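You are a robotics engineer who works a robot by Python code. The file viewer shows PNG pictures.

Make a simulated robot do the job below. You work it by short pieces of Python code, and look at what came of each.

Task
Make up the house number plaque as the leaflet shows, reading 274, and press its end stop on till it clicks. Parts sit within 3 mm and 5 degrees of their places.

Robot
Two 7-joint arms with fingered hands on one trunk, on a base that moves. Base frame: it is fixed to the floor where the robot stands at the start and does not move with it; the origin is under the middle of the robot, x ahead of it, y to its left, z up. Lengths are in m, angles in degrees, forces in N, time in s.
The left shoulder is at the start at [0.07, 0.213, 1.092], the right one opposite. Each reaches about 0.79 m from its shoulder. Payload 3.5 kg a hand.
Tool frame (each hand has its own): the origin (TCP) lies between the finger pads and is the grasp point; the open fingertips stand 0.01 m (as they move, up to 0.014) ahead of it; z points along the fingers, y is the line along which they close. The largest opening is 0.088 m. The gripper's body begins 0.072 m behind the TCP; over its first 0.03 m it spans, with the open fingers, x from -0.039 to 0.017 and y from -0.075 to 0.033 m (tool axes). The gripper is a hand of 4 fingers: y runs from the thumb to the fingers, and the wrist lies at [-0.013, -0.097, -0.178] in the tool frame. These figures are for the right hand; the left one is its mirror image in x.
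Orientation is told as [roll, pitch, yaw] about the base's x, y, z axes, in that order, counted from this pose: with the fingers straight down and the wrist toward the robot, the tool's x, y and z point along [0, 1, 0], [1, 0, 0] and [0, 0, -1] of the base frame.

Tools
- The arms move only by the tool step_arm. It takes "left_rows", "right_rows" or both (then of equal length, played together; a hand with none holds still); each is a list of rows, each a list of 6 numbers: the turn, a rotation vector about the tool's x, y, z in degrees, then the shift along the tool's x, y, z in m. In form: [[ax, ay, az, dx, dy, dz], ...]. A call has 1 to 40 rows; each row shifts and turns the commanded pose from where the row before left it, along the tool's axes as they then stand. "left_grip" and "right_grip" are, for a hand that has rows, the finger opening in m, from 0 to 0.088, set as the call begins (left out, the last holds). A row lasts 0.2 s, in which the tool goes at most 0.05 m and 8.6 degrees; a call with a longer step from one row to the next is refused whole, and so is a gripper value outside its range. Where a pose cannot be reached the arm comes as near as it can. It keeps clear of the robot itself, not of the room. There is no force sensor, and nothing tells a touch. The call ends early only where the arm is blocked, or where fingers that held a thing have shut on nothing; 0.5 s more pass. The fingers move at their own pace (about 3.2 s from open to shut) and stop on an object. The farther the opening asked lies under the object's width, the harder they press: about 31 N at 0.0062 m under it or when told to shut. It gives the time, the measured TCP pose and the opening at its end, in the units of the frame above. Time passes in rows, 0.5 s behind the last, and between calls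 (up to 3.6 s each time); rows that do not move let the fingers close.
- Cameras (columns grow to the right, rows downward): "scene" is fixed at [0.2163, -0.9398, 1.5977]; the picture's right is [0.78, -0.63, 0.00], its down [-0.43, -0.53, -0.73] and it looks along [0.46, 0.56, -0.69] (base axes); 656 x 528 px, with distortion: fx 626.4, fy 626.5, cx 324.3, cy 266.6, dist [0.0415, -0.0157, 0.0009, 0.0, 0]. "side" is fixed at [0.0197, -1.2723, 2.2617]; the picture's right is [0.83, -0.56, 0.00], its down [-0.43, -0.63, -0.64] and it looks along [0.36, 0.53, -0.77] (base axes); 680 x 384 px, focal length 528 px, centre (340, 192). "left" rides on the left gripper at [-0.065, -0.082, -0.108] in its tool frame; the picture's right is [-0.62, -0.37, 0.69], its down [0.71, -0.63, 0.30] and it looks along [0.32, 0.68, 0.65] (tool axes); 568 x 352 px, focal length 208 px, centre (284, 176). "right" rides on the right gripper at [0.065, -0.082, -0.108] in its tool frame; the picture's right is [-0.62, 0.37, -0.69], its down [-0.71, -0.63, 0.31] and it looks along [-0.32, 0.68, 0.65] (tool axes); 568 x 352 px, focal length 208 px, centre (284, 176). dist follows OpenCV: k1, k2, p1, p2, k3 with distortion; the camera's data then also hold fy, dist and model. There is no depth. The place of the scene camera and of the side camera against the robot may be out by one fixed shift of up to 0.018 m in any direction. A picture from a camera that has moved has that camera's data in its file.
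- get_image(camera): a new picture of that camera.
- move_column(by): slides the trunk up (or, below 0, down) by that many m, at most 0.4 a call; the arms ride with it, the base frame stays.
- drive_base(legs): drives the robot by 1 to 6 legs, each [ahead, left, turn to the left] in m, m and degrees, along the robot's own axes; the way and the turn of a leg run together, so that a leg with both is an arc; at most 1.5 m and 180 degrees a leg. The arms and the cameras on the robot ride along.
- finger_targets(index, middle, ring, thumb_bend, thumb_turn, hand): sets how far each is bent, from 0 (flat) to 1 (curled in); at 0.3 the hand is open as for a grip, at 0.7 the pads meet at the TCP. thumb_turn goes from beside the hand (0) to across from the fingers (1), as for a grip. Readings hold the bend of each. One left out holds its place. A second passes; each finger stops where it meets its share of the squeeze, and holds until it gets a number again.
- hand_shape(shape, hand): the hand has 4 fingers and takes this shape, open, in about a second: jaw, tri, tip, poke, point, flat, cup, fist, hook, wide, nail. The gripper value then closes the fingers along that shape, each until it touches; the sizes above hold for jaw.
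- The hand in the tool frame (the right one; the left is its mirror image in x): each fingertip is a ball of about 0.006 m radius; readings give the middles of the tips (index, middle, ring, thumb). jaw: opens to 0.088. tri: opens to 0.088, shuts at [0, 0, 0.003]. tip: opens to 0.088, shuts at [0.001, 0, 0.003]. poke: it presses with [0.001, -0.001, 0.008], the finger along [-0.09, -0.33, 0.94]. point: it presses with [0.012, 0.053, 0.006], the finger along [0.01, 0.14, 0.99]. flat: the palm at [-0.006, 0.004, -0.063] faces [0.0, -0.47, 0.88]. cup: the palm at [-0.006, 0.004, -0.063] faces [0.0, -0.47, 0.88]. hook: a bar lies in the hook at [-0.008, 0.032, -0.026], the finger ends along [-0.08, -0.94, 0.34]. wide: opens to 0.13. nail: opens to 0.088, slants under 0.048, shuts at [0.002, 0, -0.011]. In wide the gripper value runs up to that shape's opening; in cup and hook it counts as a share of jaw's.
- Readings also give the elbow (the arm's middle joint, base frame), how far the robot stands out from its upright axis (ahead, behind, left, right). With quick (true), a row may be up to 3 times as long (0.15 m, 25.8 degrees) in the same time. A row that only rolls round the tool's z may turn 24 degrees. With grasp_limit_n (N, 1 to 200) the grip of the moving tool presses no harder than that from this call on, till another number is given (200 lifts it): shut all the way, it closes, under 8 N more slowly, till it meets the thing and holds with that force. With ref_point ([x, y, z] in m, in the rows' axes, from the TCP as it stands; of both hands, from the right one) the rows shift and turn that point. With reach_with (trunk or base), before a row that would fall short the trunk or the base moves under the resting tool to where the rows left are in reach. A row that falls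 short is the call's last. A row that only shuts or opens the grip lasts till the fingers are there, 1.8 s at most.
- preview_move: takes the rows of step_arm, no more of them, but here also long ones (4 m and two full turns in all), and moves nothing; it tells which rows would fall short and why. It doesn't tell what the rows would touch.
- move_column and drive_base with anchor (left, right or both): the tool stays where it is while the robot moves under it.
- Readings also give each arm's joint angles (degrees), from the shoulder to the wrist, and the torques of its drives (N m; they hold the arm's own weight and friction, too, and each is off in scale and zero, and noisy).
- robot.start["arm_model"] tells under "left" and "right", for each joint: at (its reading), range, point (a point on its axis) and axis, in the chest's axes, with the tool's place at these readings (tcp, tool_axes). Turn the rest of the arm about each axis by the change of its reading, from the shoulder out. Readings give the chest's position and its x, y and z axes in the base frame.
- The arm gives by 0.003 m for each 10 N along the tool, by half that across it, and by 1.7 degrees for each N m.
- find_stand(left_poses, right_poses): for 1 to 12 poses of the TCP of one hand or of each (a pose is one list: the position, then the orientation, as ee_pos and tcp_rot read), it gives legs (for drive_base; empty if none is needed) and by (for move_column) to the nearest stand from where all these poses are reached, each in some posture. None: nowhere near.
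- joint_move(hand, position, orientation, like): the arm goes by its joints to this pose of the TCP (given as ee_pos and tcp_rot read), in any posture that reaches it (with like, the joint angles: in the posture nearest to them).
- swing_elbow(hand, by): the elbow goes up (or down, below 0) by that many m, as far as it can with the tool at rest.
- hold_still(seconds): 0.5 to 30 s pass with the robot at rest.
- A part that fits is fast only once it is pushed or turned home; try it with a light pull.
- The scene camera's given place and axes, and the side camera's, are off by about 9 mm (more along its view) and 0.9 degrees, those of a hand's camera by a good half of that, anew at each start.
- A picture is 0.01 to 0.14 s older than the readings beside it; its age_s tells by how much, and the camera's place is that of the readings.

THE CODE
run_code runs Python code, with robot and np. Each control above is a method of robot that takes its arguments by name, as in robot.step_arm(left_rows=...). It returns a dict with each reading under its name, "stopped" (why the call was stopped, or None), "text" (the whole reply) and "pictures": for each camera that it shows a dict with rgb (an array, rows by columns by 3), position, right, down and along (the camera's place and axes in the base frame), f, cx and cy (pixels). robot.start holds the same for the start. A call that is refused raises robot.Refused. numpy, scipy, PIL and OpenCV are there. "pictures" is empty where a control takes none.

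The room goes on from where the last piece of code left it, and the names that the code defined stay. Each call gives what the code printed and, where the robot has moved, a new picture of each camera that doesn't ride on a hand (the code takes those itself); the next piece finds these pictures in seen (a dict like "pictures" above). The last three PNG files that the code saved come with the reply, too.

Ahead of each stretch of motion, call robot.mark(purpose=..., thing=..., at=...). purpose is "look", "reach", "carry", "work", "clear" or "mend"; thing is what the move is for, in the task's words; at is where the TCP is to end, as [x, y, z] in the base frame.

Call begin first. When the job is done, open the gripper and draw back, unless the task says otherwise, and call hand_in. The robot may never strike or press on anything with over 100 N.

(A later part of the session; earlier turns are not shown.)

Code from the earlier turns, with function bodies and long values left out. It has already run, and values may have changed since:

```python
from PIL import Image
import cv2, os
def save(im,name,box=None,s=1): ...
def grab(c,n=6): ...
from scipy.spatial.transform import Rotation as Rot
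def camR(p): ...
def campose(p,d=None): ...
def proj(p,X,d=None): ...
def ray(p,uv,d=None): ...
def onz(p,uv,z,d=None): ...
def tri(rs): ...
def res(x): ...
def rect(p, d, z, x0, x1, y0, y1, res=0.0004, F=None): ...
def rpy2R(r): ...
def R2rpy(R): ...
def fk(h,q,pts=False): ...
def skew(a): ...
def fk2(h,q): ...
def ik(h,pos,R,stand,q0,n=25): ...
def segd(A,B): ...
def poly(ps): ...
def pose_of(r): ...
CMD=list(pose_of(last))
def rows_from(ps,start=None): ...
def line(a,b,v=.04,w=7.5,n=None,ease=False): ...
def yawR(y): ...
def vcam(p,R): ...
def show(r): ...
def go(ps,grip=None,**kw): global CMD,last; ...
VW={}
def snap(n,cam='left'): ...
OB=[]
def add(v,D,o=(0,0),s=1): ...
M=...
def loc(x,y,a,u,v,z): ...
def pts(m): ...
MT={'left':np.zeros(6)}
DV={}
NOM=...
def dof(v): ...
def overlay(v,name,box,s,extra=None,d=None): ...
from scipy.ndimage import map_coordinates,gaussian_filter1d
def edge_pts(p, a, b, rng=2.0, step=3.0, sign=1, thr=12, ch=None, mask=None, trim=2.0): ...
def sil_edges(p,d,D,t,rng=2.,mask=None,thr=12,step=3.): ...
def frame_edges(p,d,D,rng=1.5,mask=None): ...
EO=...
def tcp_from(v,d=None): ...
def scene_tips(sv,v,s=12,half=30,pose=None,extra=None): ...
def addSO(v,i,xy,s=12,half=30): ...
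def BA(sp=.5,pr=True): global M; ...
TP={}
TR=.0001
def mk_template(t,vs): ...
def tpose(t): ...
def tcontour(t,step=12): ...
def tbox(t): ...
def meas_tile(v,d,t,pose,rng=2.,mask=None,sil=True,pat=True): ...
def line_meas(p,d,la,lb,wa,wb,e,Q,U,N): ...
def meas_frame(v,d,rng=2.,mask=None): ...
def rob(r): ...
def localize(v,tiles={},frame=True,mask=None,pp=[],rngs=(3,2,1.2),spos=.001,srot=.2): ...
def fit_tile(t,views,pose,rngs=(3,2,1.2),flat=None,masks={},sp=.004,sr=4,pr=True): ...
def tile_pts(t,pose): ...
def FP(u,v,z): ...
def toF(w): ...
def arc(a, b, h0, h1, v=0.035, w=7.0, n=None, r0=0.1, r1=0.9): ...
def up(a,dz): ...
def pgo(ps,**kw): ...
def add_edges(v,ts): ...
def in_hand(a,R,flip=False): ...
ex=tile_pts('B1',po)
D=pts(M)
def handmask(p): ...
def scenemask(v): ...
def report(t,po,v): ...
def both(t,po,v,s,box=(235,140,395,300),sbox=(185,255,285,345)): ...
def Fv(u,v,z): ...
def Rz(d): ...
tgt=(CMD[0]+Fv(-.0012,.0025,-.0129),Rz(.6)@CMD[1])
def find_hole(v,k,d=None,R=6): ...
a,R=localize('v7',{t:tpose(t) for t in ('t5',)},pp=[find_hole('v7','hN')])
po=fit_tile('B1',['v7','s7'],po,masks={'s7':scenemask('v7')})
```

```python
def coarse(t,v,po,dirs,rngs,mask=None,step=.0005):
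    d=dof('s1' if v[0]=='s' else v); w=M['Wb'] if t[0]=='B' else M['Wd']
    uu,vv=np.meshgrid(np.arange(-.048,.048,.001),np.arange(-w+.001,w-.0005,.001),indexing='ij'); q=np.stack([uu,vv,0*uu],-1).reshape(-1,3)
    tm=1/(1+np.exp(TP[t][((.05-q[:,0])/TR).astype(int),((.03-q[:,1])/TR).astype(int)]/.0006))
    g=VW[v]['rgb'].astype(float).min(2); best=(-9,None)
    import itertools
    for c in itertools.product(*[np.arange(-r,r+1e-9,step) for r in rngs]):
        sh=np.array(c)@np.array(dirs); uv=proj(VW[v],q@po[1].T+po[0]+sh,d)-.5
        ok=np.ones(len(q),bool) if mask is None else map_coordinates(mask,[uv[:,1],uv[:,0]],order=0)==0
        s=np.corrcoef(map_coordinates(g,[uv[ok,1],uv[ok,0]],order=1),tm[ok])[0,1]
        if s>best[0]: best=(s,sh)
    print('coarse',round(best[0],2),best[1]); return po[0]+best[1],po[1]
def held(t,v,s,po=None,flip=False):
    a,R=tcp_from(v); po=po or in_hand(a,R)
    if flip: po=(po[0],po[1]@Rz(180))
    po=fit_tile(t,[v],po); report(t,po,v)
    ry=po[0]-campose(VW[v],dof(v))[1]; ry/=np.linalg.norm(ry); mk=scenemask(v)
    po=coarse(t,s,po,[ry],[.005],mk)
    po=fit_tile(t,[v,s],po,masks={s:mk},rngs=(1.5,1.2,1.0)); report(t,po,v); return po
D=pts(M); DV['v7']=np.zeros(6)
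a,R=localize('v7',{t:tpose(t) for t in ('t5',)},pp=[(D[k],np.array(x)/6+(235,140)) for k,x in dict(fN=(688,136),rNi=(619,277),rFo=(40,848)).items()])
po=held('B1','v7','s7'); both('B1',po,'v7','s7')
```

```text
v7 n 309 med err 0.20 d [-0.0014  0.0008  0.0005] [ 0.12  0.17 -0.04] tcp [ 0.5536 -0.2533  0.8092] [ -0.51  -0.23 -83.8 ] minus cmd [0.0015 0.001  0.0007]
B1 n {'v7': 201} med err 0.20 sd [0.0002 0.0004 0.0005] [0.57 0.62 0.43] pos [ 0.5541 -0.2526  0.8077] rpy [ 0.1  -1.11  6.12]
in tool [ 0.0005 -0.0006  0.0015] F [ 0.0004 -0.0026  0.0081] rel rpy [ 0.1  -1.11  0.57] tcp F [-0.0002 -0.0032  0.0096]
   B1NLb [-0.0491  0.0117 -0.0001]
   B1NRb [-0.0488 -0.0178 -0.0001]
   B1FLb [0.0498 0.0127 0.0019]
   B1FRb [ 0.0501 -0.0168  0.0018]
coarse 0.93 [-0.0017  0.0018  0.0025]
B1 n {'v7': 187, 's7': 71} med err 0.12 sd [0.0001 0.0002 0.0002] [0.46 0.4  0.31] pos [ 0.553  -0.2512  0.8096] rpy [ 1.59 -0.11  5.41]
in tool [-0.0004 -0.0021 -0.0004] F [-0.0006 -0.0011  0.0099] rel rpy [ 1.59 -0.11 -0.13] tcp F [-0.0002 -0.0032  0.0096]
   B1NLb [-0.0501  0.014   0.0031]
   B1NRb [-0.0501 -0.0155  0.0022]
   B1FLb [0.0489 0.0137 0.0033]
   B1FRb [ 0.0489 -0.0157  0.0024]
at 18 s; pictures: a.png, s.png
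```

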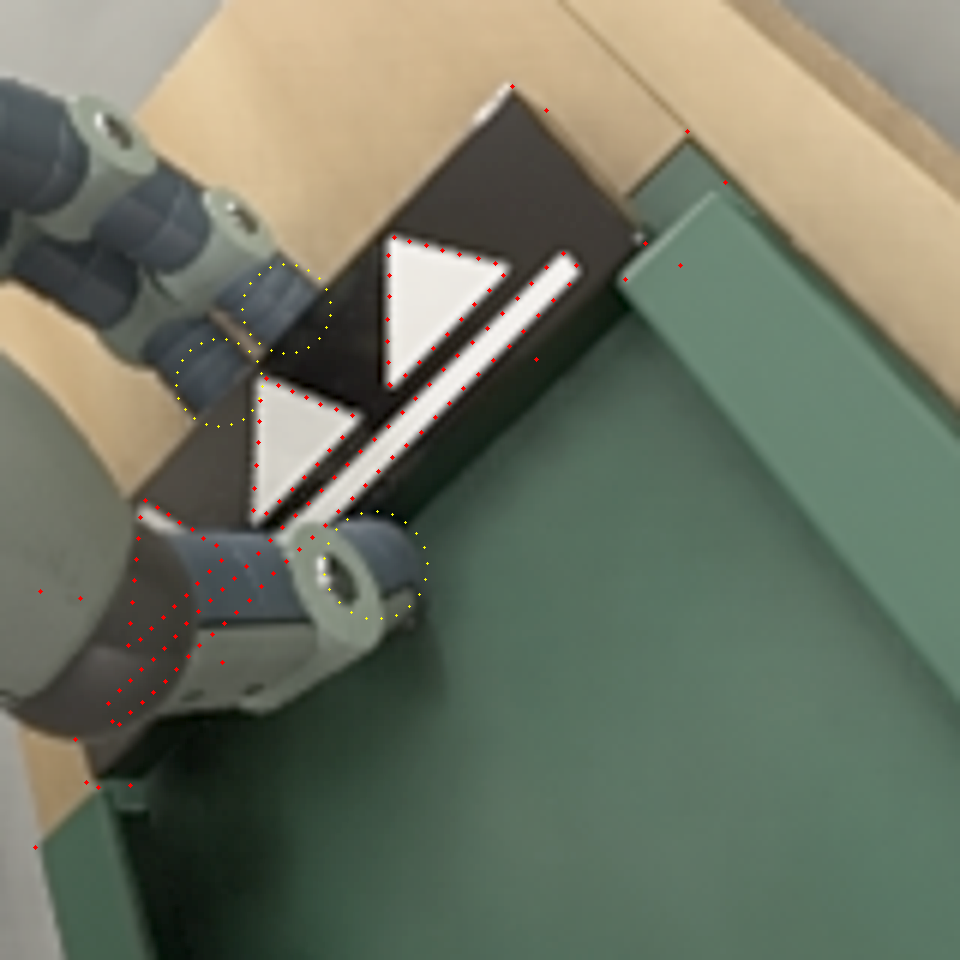

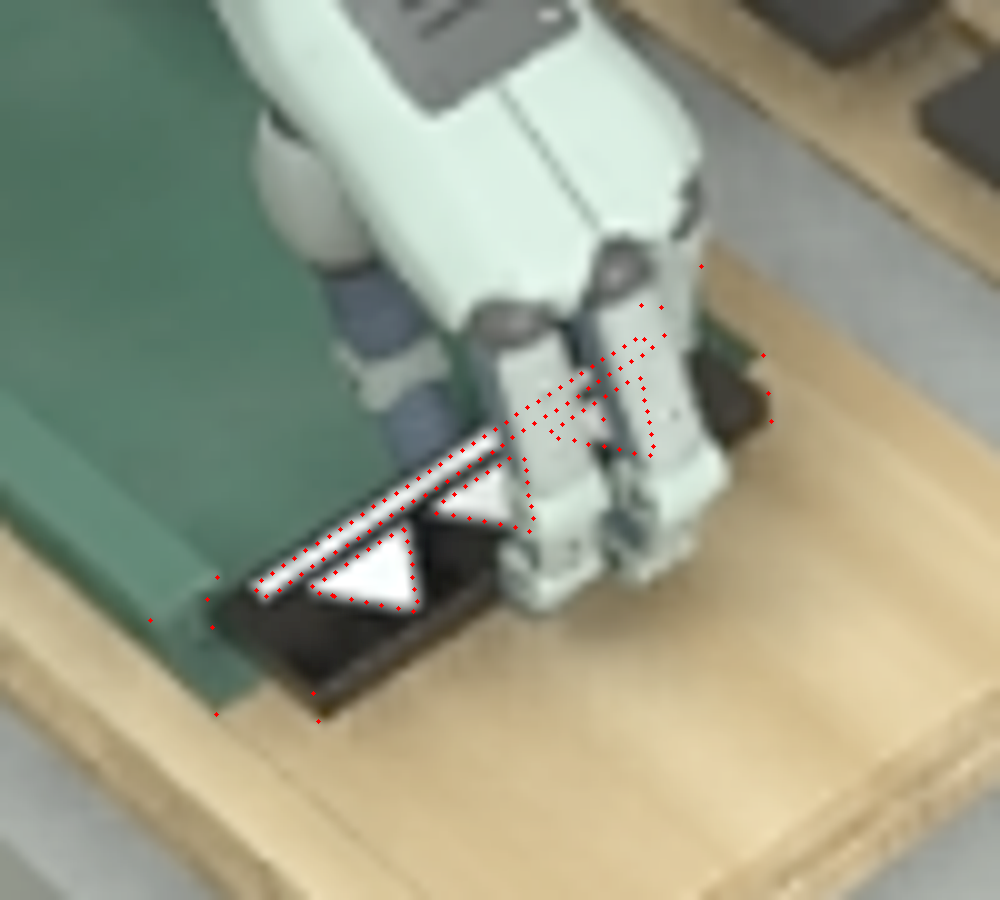

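```python
robot.mark(purpose='work',thing='first border tile',at=[float(x) for x in FP(0,.208,.011)])
r=robot.finger_targets(thumb_bend=0.0,hand='left'); last=r; show(r)
snap('v8'); VW['s8']=grab('scene')
def carry_over(v,v0):
    # same hand pose as v0
    R0_,t0=campose(VW[v0],dof(v0)); R,t=campose(VW[v]); DV[v]=np.r_[R.T@(t0-t),Rot.from_matrix(R.T@R0_).as_rotvec()]-MT['left']
carry_over('v8','v7')
a,R=localize('v8',{t:tpose(t) for t in ('t5',)})
ZT=lambda: M['z0']+.007
def flatpo(u,v,yaw=0): return FP(u,v,.007),Rz(np.degrees(M['fa'])+yaw)
def on_floor(t,v,s,po):
    if v:
        p1=coarse(t,v,po,[Fv(1,0,0),Fv(0,1,0)],[.003,.005],handmask(VW[v])); p1=fit_tile(t,[v],p1,flat=ZT(),rngs=(2,1.5,1)); report(t,p1,v)
    mk=scenemask(v) if v else None
    p2=coarse(t,s,po,[Fv(1,0,0),Fv(0,1,0)],[.003,.005],mk); p2=fit_tile(t,[s],p2,flat=ZT(),rngs=(1.2,1,1),masks={s:mk}); print('scene F',toF(p2[0]),(Rot.from_euler('z',-M['fa'])*Rot.from_matrix(p2[1])).as_euler('xyz',degrees=True).round(2))
    return p2
po=on_floor('B1','v8','s8',flatpo(0,-.001)); both('B1',po,'v8','s8',box=(225,140,425,340))
```

```text
t 19.0 stopped None pos [0.5533, -0.2525, 0.809] rot [-0.3, -0.2, -83.7] open 0.0599 | cmd [ 0.5521 -0.2543  0.8086] [  0.     0.   -83.85]
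  tips [[-0.007, 0.0172, 0.0036], [0.0072, 0.018, 0.0027], [0.0205, -0.0048, -0.0544], [0.0051, -0.056, -0.0024]] bend [0.59, 0.6, 1.0, 0.11, 1.0]
  q [136.3, 23.6, -10.7, 134.3, -28.1, 7.2, -83.7] tau [10.28, -3.18, 1.44, -0.45, -0.9, -0.06, 0.04] chest [0.143, -0.2501, 1.092]
cam in cmd [-0.064  -0.0837 -0.109 ] in read [-0.0657 -0.0819 -0.1085] rot vs cmd [-0.26 -0.33 -0.16]
v8 n 276 med err 0.20 d [-0.0015  0.0006  0.0008] [ 0.06  0.12 -0.1 ] tcp [ 0.5539 -0.2534  0.8096] [ -0.5   -0.24 -83.71] minus cmd [0.0018 0.0009 0.0011]
coarse 0.96 [0.0004 0.0015 0.    ]
B1 n {'v8': 267} med err 0.19 sd [0.0001 0.0001 0.0001] [0.06 0.06 0.17] pos [ 0.5537 -0.2494  0.8067] rpy [-0.01 -0.01  5.96]
in tool [ 0.0003 -0.004   0.0029] F [0.0003 0.0007 0.0071] rel rpy [-0.01 -0.01  0.41] tcp F [ 0.0001 -0.0033  0.01  ]
   B1NLb [-0.0493  0.015  -0.0001]
   B1NRb [-0.0491 -0.0144 -0.0001]
   B1FLb [ 0.0497  0.0157 -0.0001]
   B1FRb [ 0.0499 -0.0137 -0.0001]
coarse 0.93 [0.0001 0.004  0.    ]
B1 n {'s8': 99} med err 0.11 sd [0.0003 0.0003 0.0001] [0.06 0.06 0.74] pos [ 0.5534 -0.2471  0.8067] rpy [0.   0.   6.01]
scene F [0.0003 0.003  0.007 ] [0.   0.   0.47]
at 19 s; pictures: scene, side, a.png, s.png
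```

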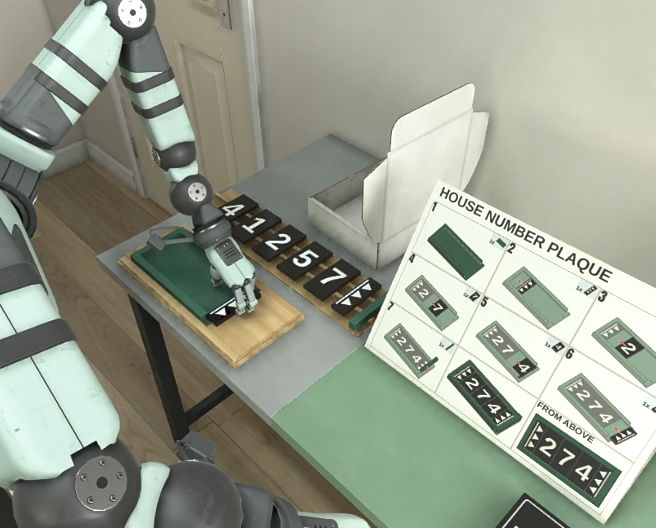

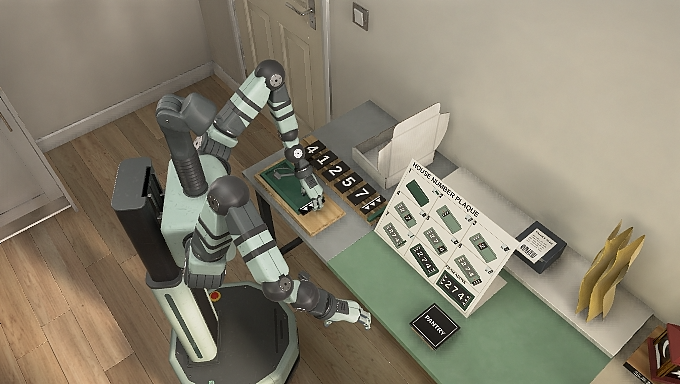

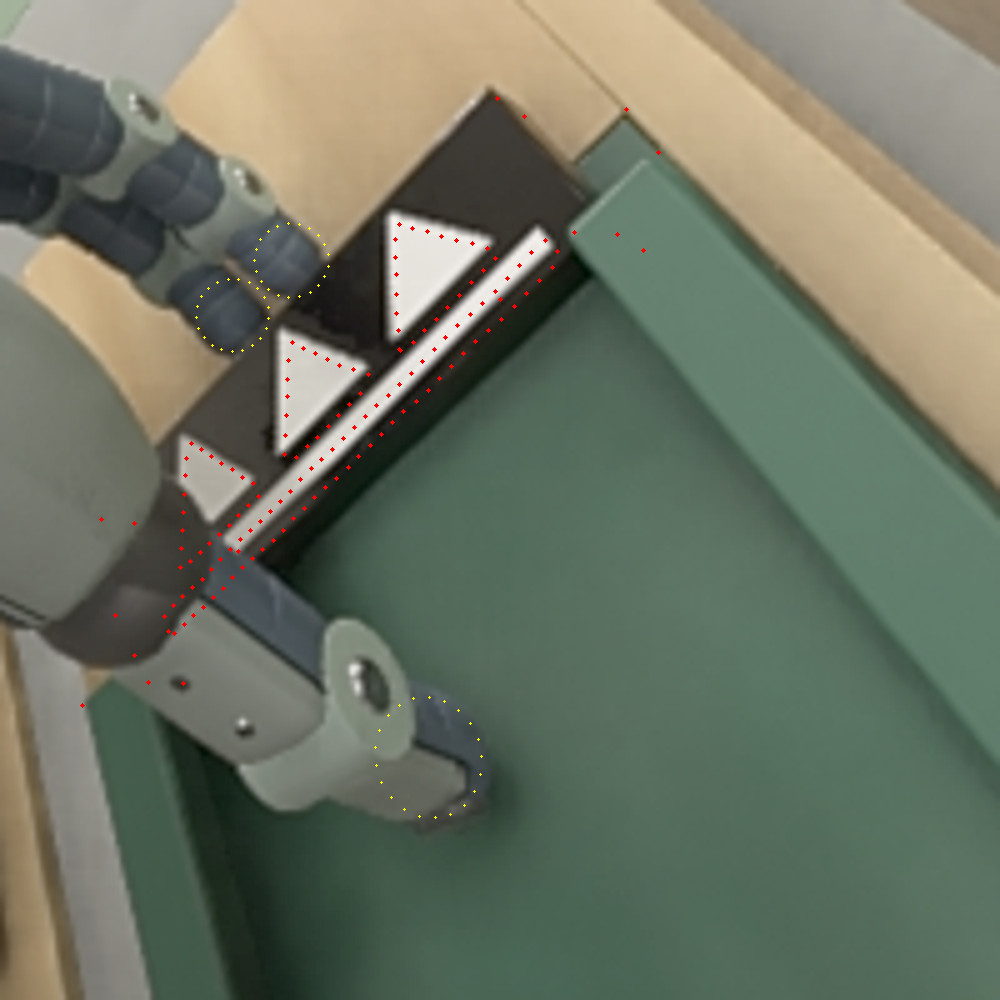

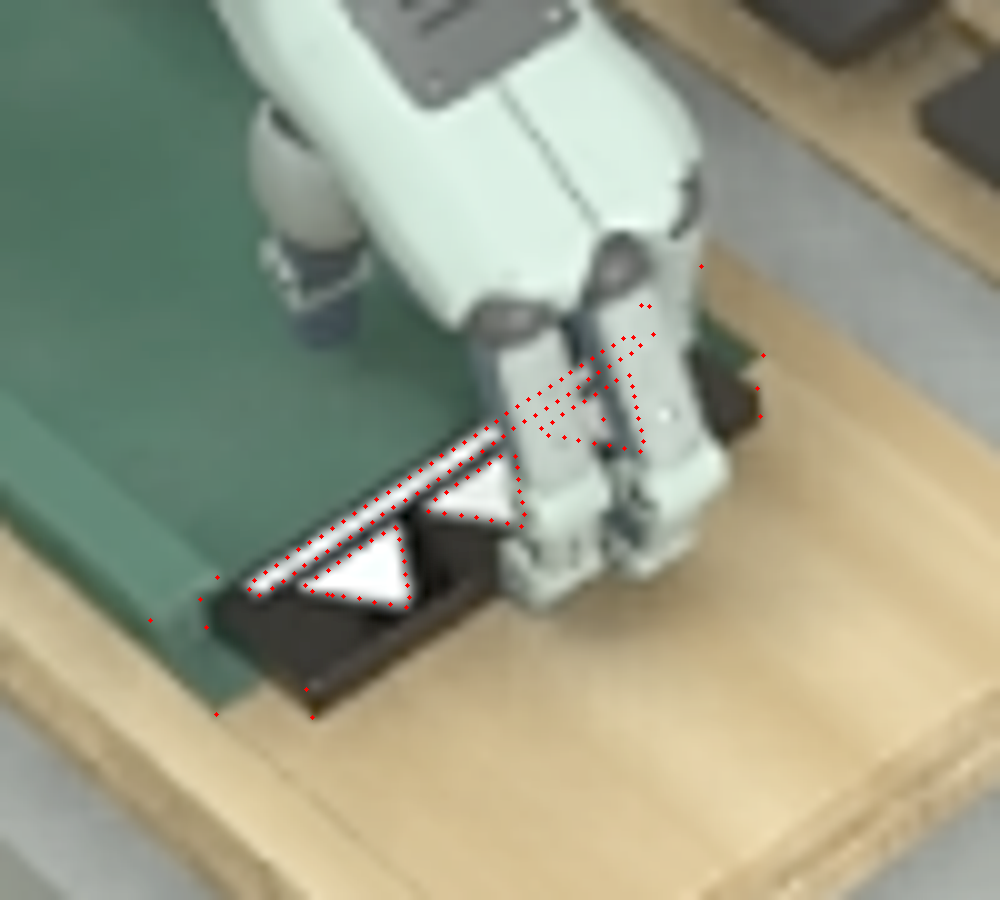

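```python
def push_path(dvs,tilt=0,piv=(0,.0176,.0032),dz=0,du=0,dyaw=0,tspan=1.):
    p0,R0_=CMD; piv=np.array(piv); c0=p0+R0_@piv; out=[]; L=np.cumsum(dvs)
    for i,l in enumerate(L):
        f=min(1,(i+1)/len(L)/tspan); R=Rz(dyaw*f)@R0_@Rot.from_euler('x',tilt*f,degrees=True).as_matrix()
        out.append((c0+Fv(du*f,l,dz*min(1,(i+1)/2))-R@piv,R))
    return out
go(push_path([.002,.003,.003,.003],dz=.0004,dyaw=-.5))
snap('v9'); VW['s9']=grab('scene')
a,R=localize('v9',{t:tpose(t) for t in ('t5',)})
ZT=lambda: M['z0']+.008
def flatpo(u,v,yaw=0): return FP(u,v,.008),Rz(np.degrees(M['fa'])+yaw)
po=on_floor('B1','v9','s9',flatpo(0,.009)); both('B1',po,'v9','s9',box=(225,140,425,340))
```

```text
t 20.2 stopped None pos [0.5515, -0.2419, 0.8086] rot [0.1, 0.2, -84.3] open 0.0679 | cmd [ 0.5512 -0.2433  0.809 ] [  0.     0.   -84.35]
  tips [[-0.007, 0.0172, 0.0036], [0.0072, 0.018, 0.0027], [0.0205, -0.0048, -0.0544], [0.0059, -0.0623, -0.0047]] bend [0.59, 0.6, 1.0, 0.05, 1.0]
  q [137.3, 24.7, -12.8, 135.0, -28.3, 6.1, -86.1] tau [10.22, -2.78, 1.19, -0.72, -0.92, -0.12, 0.07] chest [0.1429, -0.2499, 1.092]
cam in cmd [-0.0642 -0.0835 -0.1083] in read [-0.0644 -0.0825 -0.1085] rot vs cmd [ 0.08 -0.01 -0.14]
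v9 n 291 med err 0.19 d [-0.0019  0.0003  0.0003] [ 0.04  0.15 -0.11] tcp [ 0.5532 -0.242   0.81  ] [ -0.2    0.13 -84.21] minus cmd [0.002  0.0013 0.001 ]
coarse 0.79 [0.0008 0.0021 0.    ]
B1 n {'v9': 257} med err 0.18 sd [0.0001 0.0001 0.0001] [0.06 0.06 0.17] pos [ 0.5531 -0.2375  0.8077] rpy [ 0.01 -0.   10.4 ]
in tool [ 0.0004 -0.0045  0.0023] F [0.0009 0.0126 0.008 ] rel rpy [ 0.01 -0.    4.85] tcp F [0.0005 0.0081 0.0103]
   B1NLb [-0.0497  0.0231  0.0008]
   B1NRb [-0.0472 -0.0063  0.0008]
   B1FLb [0.049  0.0314 0.0008]
   B1FRb [0.0515 0.0021 0.0008]
coarse 0.86 [0.0012 0.0031 0.    ]
B1 n {'s9': 94} med err 0.14 sd [0.0004 0.0003 0.0001] [0.06 0.06 0.82] pos [ 0.5529 -0.2368  0.8077] rpy [ 0.   0.  10.6]
scene F [0.0008 0.0133 0.008 ] [0.   0.   5.06]
at 20 s; pictures: scene, side, a.png, s.png
```

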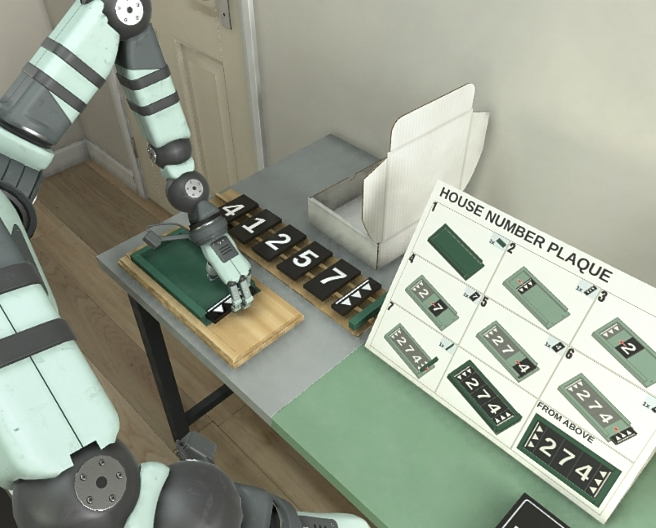

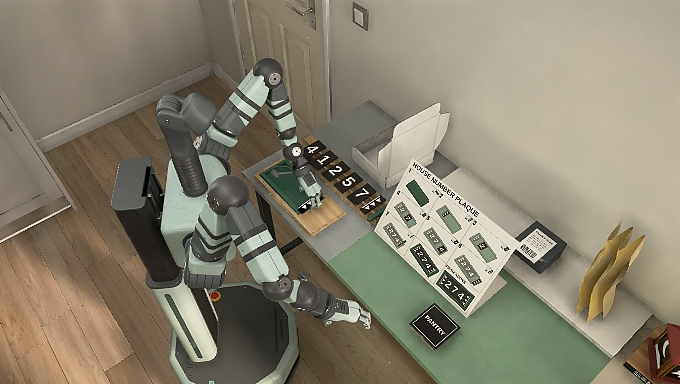

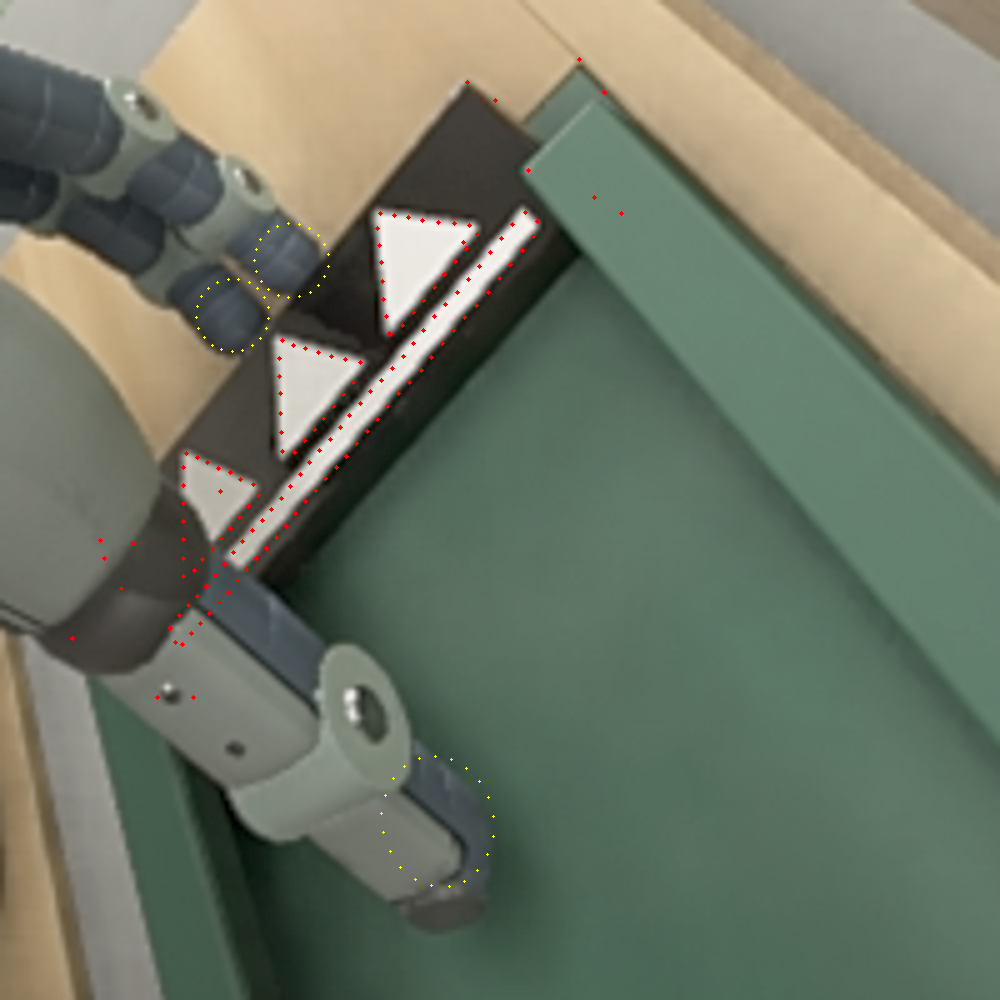

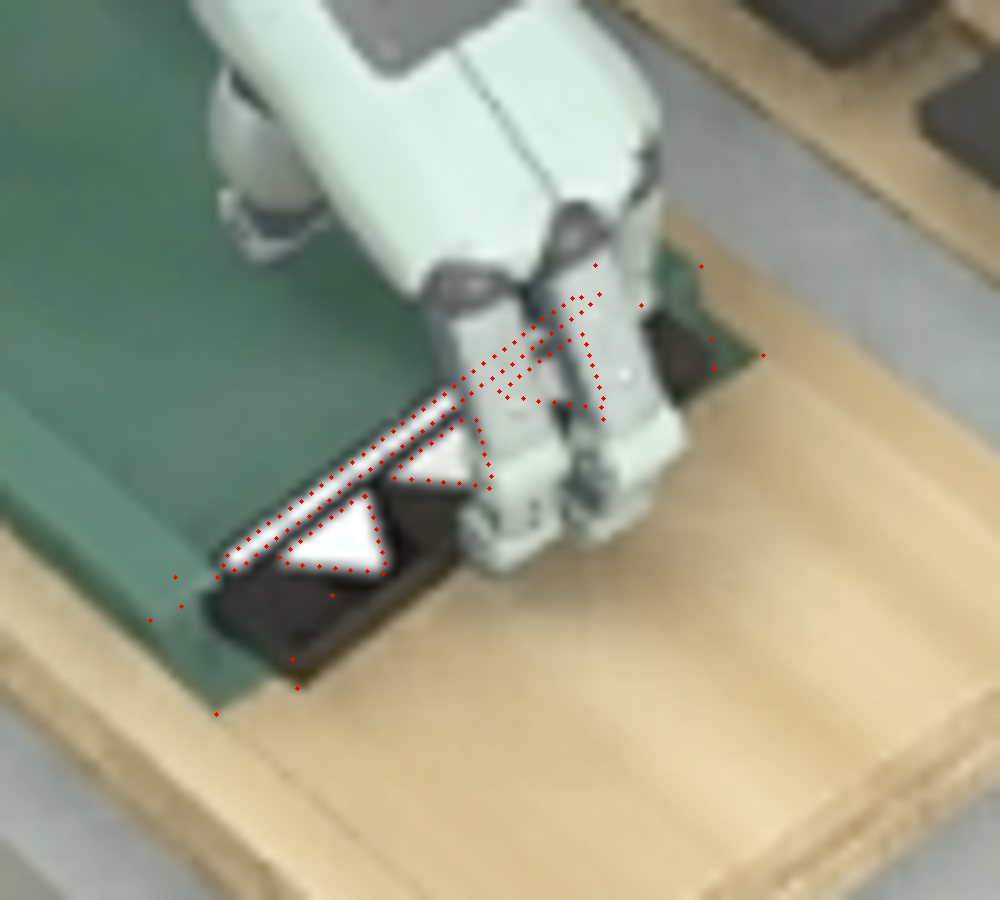

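```python
def enh(v,box,s,lo=0,hi=120,ex=None,d=None):
    I=np.array(Image.fromarray(VW[v]['rgb']).crop(box).resize((int((box[2]-box[0])*s),int((box[3]-box[1])*s)),Image.BICUBIC)).astype(float)
    I=(255*np.clip((I-lo)/(hi-lo),0,1)**.7).astype(np.uint8)
    for w in (ex or []): cv2.circle(I,tuple(int(x) for x in (proj(VW[v],w,dof('s1' if v[0]=='s' else v))-box[:2])*s),2,(255,0,0),-1)
    return I
ex=[FP(u,v,z) for v in (.0157,.0207,.0257,.0357,.0557) for u,z in ((.0505,.001),(.0463,.0113),(.0463,.009))]
save(np.hstack([enh('v6',(250,258,305,328),12,ex=ex),enh('v7',(235,255,290,325),12,ex=ex)]),'a.png')
save(np.hstack([enh('s1',(240,274,262,296),30,10,130),enh('s1',(194,305,216,327),30,10,130)]),'b.png')
save(np.hstack([enh('r0',(176,90,200,114),28,10,130),enh('r0',(130,125,154,149),28,10,130)]),'c.png')
```

```text
at 20 s; pictures: a.png, b.png, c.png
```

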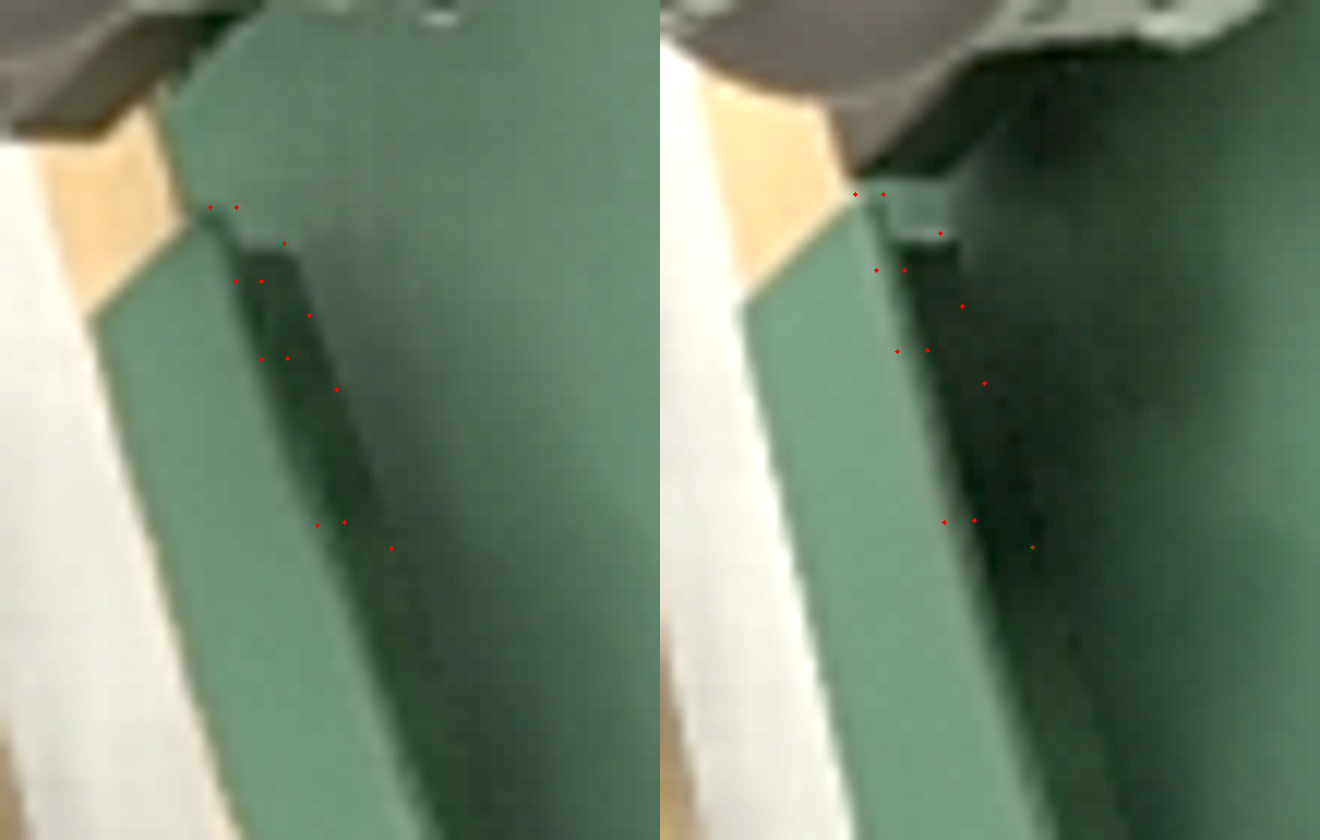

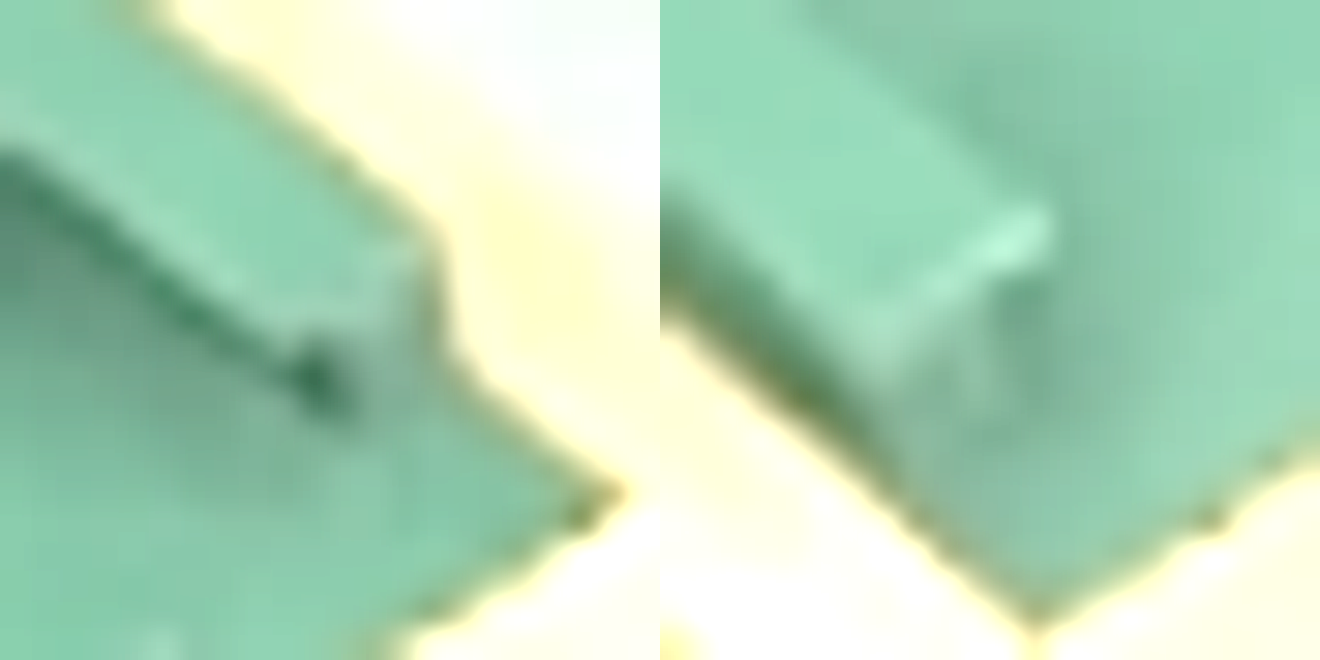

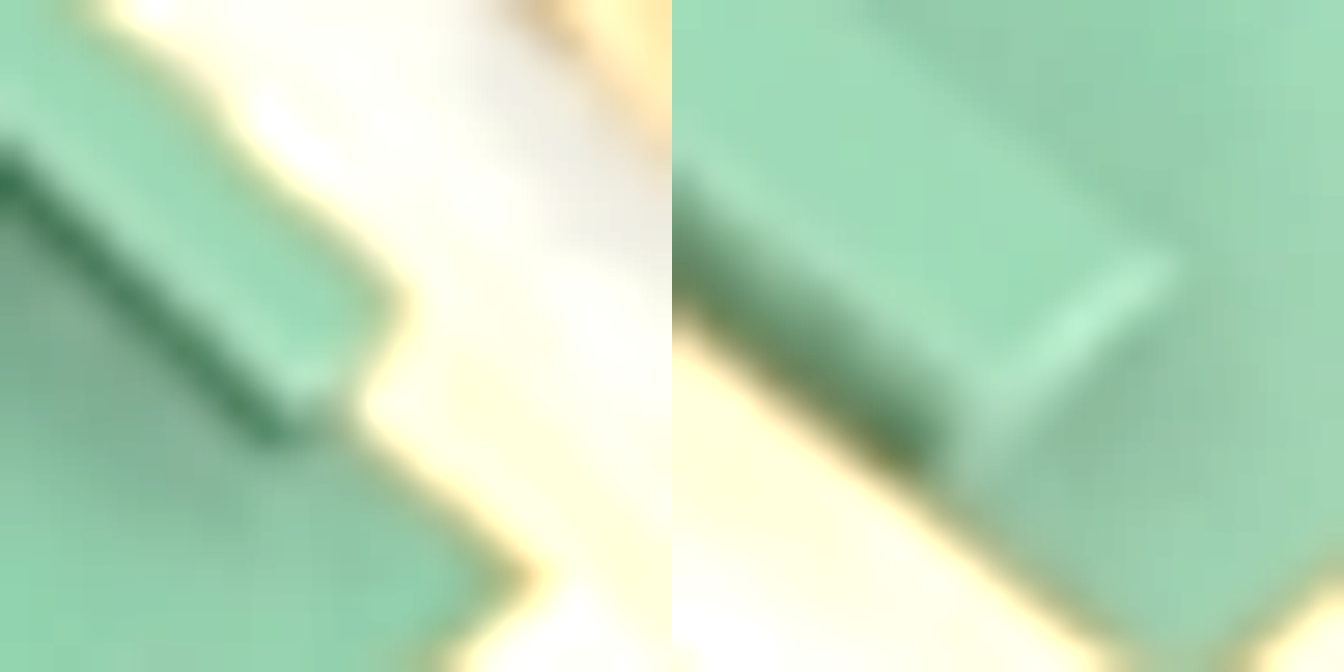

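```python
go(push_path([.003,.004,.004],du=-.001))
snap('v10'); VW['s10']=grab('scene')
a,R=localize('v10',{t:tpose(t) for t in ('t5',)})
def coarse(t,v,po,dirs,rngs,mask=None,step=.0005,yaws=(0,)):
    d=dof('s1' if v[0]=='s' else v); w=M['Wb'] if t[0]=='B' else M['Wd']
    uu,vv=np.meshgrid(np.arange(-.044,.044,.0012),np.arange(-w+.001,w-.0005,.001),indexing='ij'); q=np.stack([uu,vv,0*uu],-1).reshape(-1,3)
    tm=1/(1+np.exp(TP[t][((.05-q[:,0])/TR).astype(int),((.03-q[:,1])/TR).astype(int)]/.0006))
    g=VW[v]['rgb'].astype(float).min(2); best=(-9,None)
    import itertools
    for y in yaws:
      W=q@(Rz(y)@po[1]).T+po[0]
      for c in itertools.product(*[np.arange(-r,r+1e-9,step) for r in rngs]):
        sh=np.array(c)@np.array(dirs); uv=proj(VW[v],W+sh,d)-.5
        ok=np.ones(len(q),bool) if mask is None else map_coordinates(mask,[uv[:,1],uv[:,0]],order=0)==0
        s=np.corrcoef(map_coordinates(g,[uv[ok,1],uv[ok,0]],order=1),tm[ok])[0,1]
        if s>best[0]: best=(s,sh,y)
    print('coarse',round(best[0],2),best[1],best[2]); return po[0]+best[1],Rz(best[2])@po[1]
def relyaw(po): return (Rot.from_euler('z',-M['fa'])*Rot.from_matrix(po[1])).as_euler('xyz',degrees=True).round(2)
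def on_floor(t,v,s,po,yaws=(-5,-2.5,0,2.5,5,7.5)):
    if v:
        p1=coarse(t,v,po,[Fv(1,0,0),Fv(0,1,0)],[.003,.006],handmask(VW[v]),.001,yaws); p1=fit_tile(t,[v],p1,flat=ZT(),rngs=(2,1.5,1),pr=False); print('hand  F',toF(p1[0]),relyaw(p1),'tcp F',toF(tcp_from(v)[0]))
    mk=scenemask(v) if v else None
    p2=coarse(t,s,po,[Fv(1,0,0),Fv(0,1,0)],[.003,.006],mk,.001,yaws); p2=fit_tile(t,[s],p2,flat=ZT(),rngs=(1.2,1,1),masks={s:mk},pr=False); print(t,'scene F',toF(p2[0]),relyaw(p2))
    return p2
po=on_floor('B1','v10','s10',flatpo(0,.023)); both('B1',po,'v10','s10',box=(225,140,425,340))
```

```text
t 21.1 stopped None pos [0.5497, -0.2307, 0.8087] rot [0.1, 0.3, -84.3] open 0.0679 | cmd [ 0.5491 -0.2325  0.809 ] [  0.     0.   -84.35]
  tips [[-0.007, 0.0172, 0.0036], [0.0072, 0.018, 0.0027], [0.0205, -0.0048, -0.0544], [0.0059, -0.0623, -0.0047]] bend [0.59, 0.6, 1.0, 0.05, 1.0]
  q [138.1, 26.0, -14.9, 135.7, -28.7, 5.3, -88.3] tau [10.32, -3.11, 1.21, -0.27, -0.92, -0.13, 0.07] chest [0.1429, -0.2498, 1.092]
cam in cmd [-0.0635 -0.0824 -0.1106] in read [-0.064  -0.0814 -0.1106] rot vs cmd [ 0.15  0.04 -0.13]
v10 n 312 med err 0.15 d [-0.0001  0.0007  0.0013] [ 0.02  0.26 -0.12] tcp [ 0.5513 -0.2316  0.8099] [ -0.21   0.28 -84.23] minus cmd [0.0021 0.0009 0.0009]
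coarse 0.95 [0.001  0.0001 0.    ] 2.5
hand  F [0.0007 0.0228 0.008 ] [ 0.02 -0.    2.32] tcp F [-0.0004  0.0186  0.0102]
coarse 0.92 [0.0009 0.0011 0.    ] 2.5
B1 scene F [0.0007 0.0233 0.008 ] [0.  0.  2.3]
at 21 s; pictures: scene, side, a.png, s.png
```

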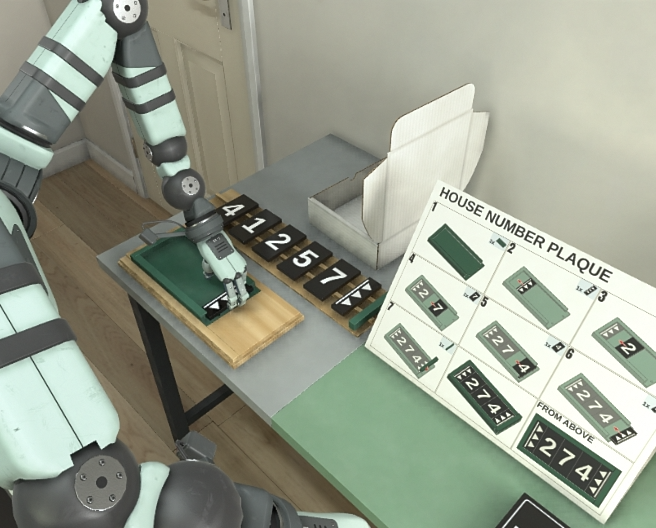

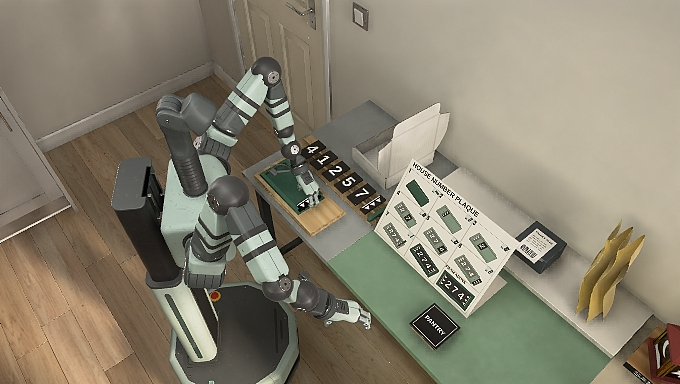

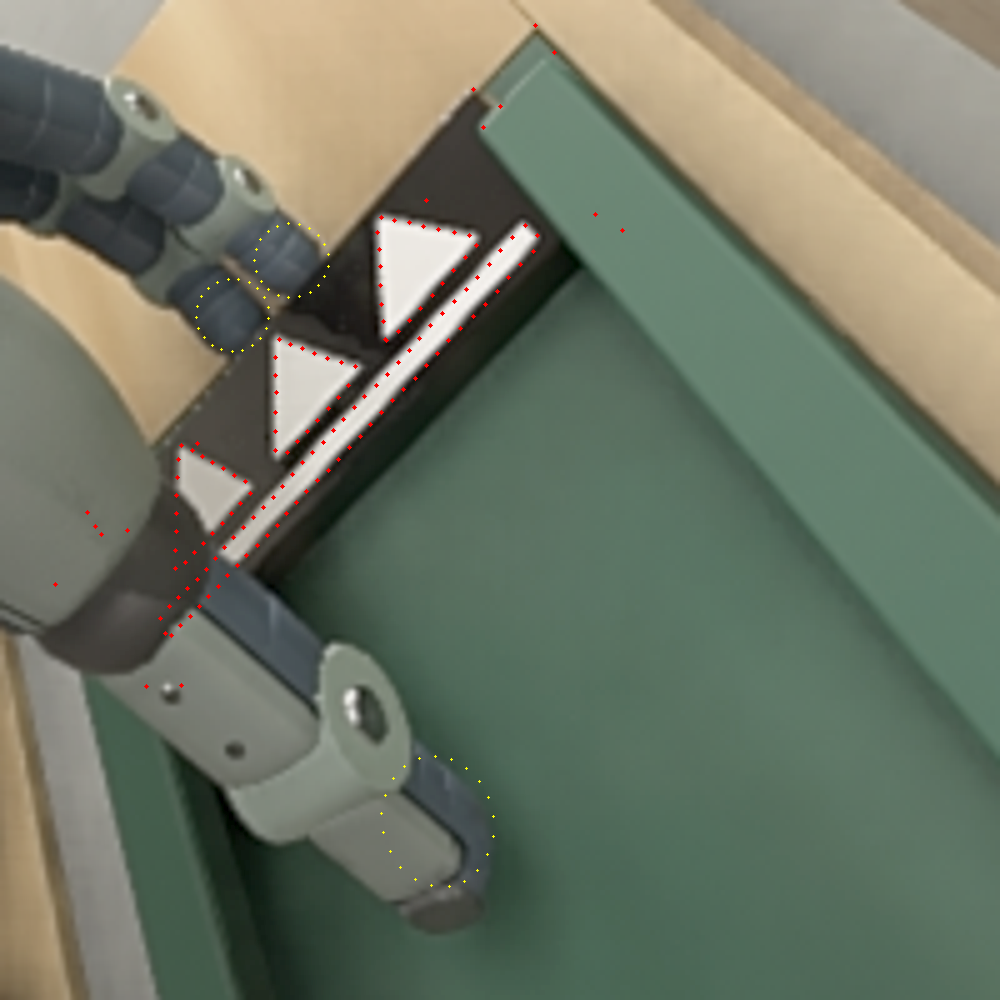

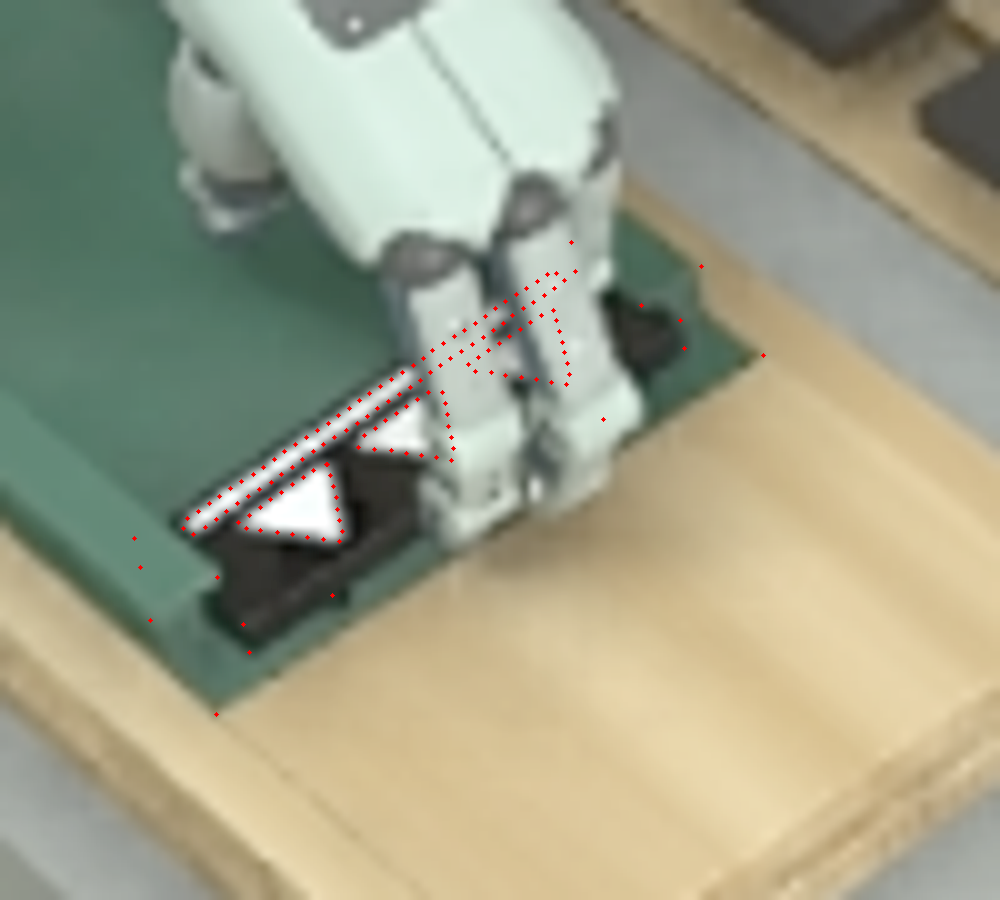

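```python
def prof(L,vmax=.02,v0=.008,v1=.003):
    n=3
    while True:
        s=np.minimum.reduce([np.full(n,vmax),v0+.005*np.arange(n),(v1+.005*np.arange(n))[::-1]])
        if s.sum()>=L: return s*L/s.sum()
        n+=1
ps=push_path(prof(.186),tilt=12,dz=.0002,dyaw=-2,tspan=.55,du=.001)
pgo(ps)
snap('v11'); VW['s11']=grab('scene')
a,R=localize('v11',{t:tpose(t) for t in ('t4',)})
po=on_floor('B1','v11','s11',flatpo(0,.209)); both('B1',po,'v11','s11',box=(225,120,445,340),sbox=(115,205,215,295))
```

```text
t 24.2 stopped None pos [0.5333, -0.047, 0.8137] rot [-0.1, 11.7, -86.1] open 0.0682 | cmd [ 0.5329 -0.0483  0.8128] [  0.    12.   -86.35]
  tips [[-0.007, 0.0172, 0.0036], [0.0072, 0.018, 0.0027], [0.0205, -0.0048, -0.0544], [0.0064, -0.0633, -0.0061]] bend [0.59, 0.6, 1.0, 0.04, 1.0]
  q [151.9, 31.4, -49.7, 135.8, -27.0, -13.4, -111.9] tau [6.07, -7.37, 0.12, -0.49, -0.48, -0.2, 0.11] chest [0.1434, -0.249, 1.0912]
cam in cmd [-0.0636 -0.0842 -0.1085] in read [-0.064  -0.0825 -0.1081] rot vs cmd [-0.34 -0.1  -0.27]
v11 n 215 med err 0.20 d [-0.0006 -0.0007  0.0009] [ 0.18 -0.   -0.2 ] tcp [ 0.5342 -0.0481  0.8138] [ -0.24  11.48 -86.07] minus cmd [0.0014 0.0002 0.001 ]
coarse 0.94 [ 0.0011 -0.0009  0.    ] 0
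hand  F [0.001 0.208 0.008] [ 0.01 -0.01 -1.1 ] tcp F [0.0004 0.2029 0.0141]
coarse 0.91 [0.001  0.0001 0.    ] -2.5
B1 scene F [0.0006 0.2094 0.008 ] [ 0.    0.   -0.17]
at 24 s; pictures: scene, side, a.png, s.png
```

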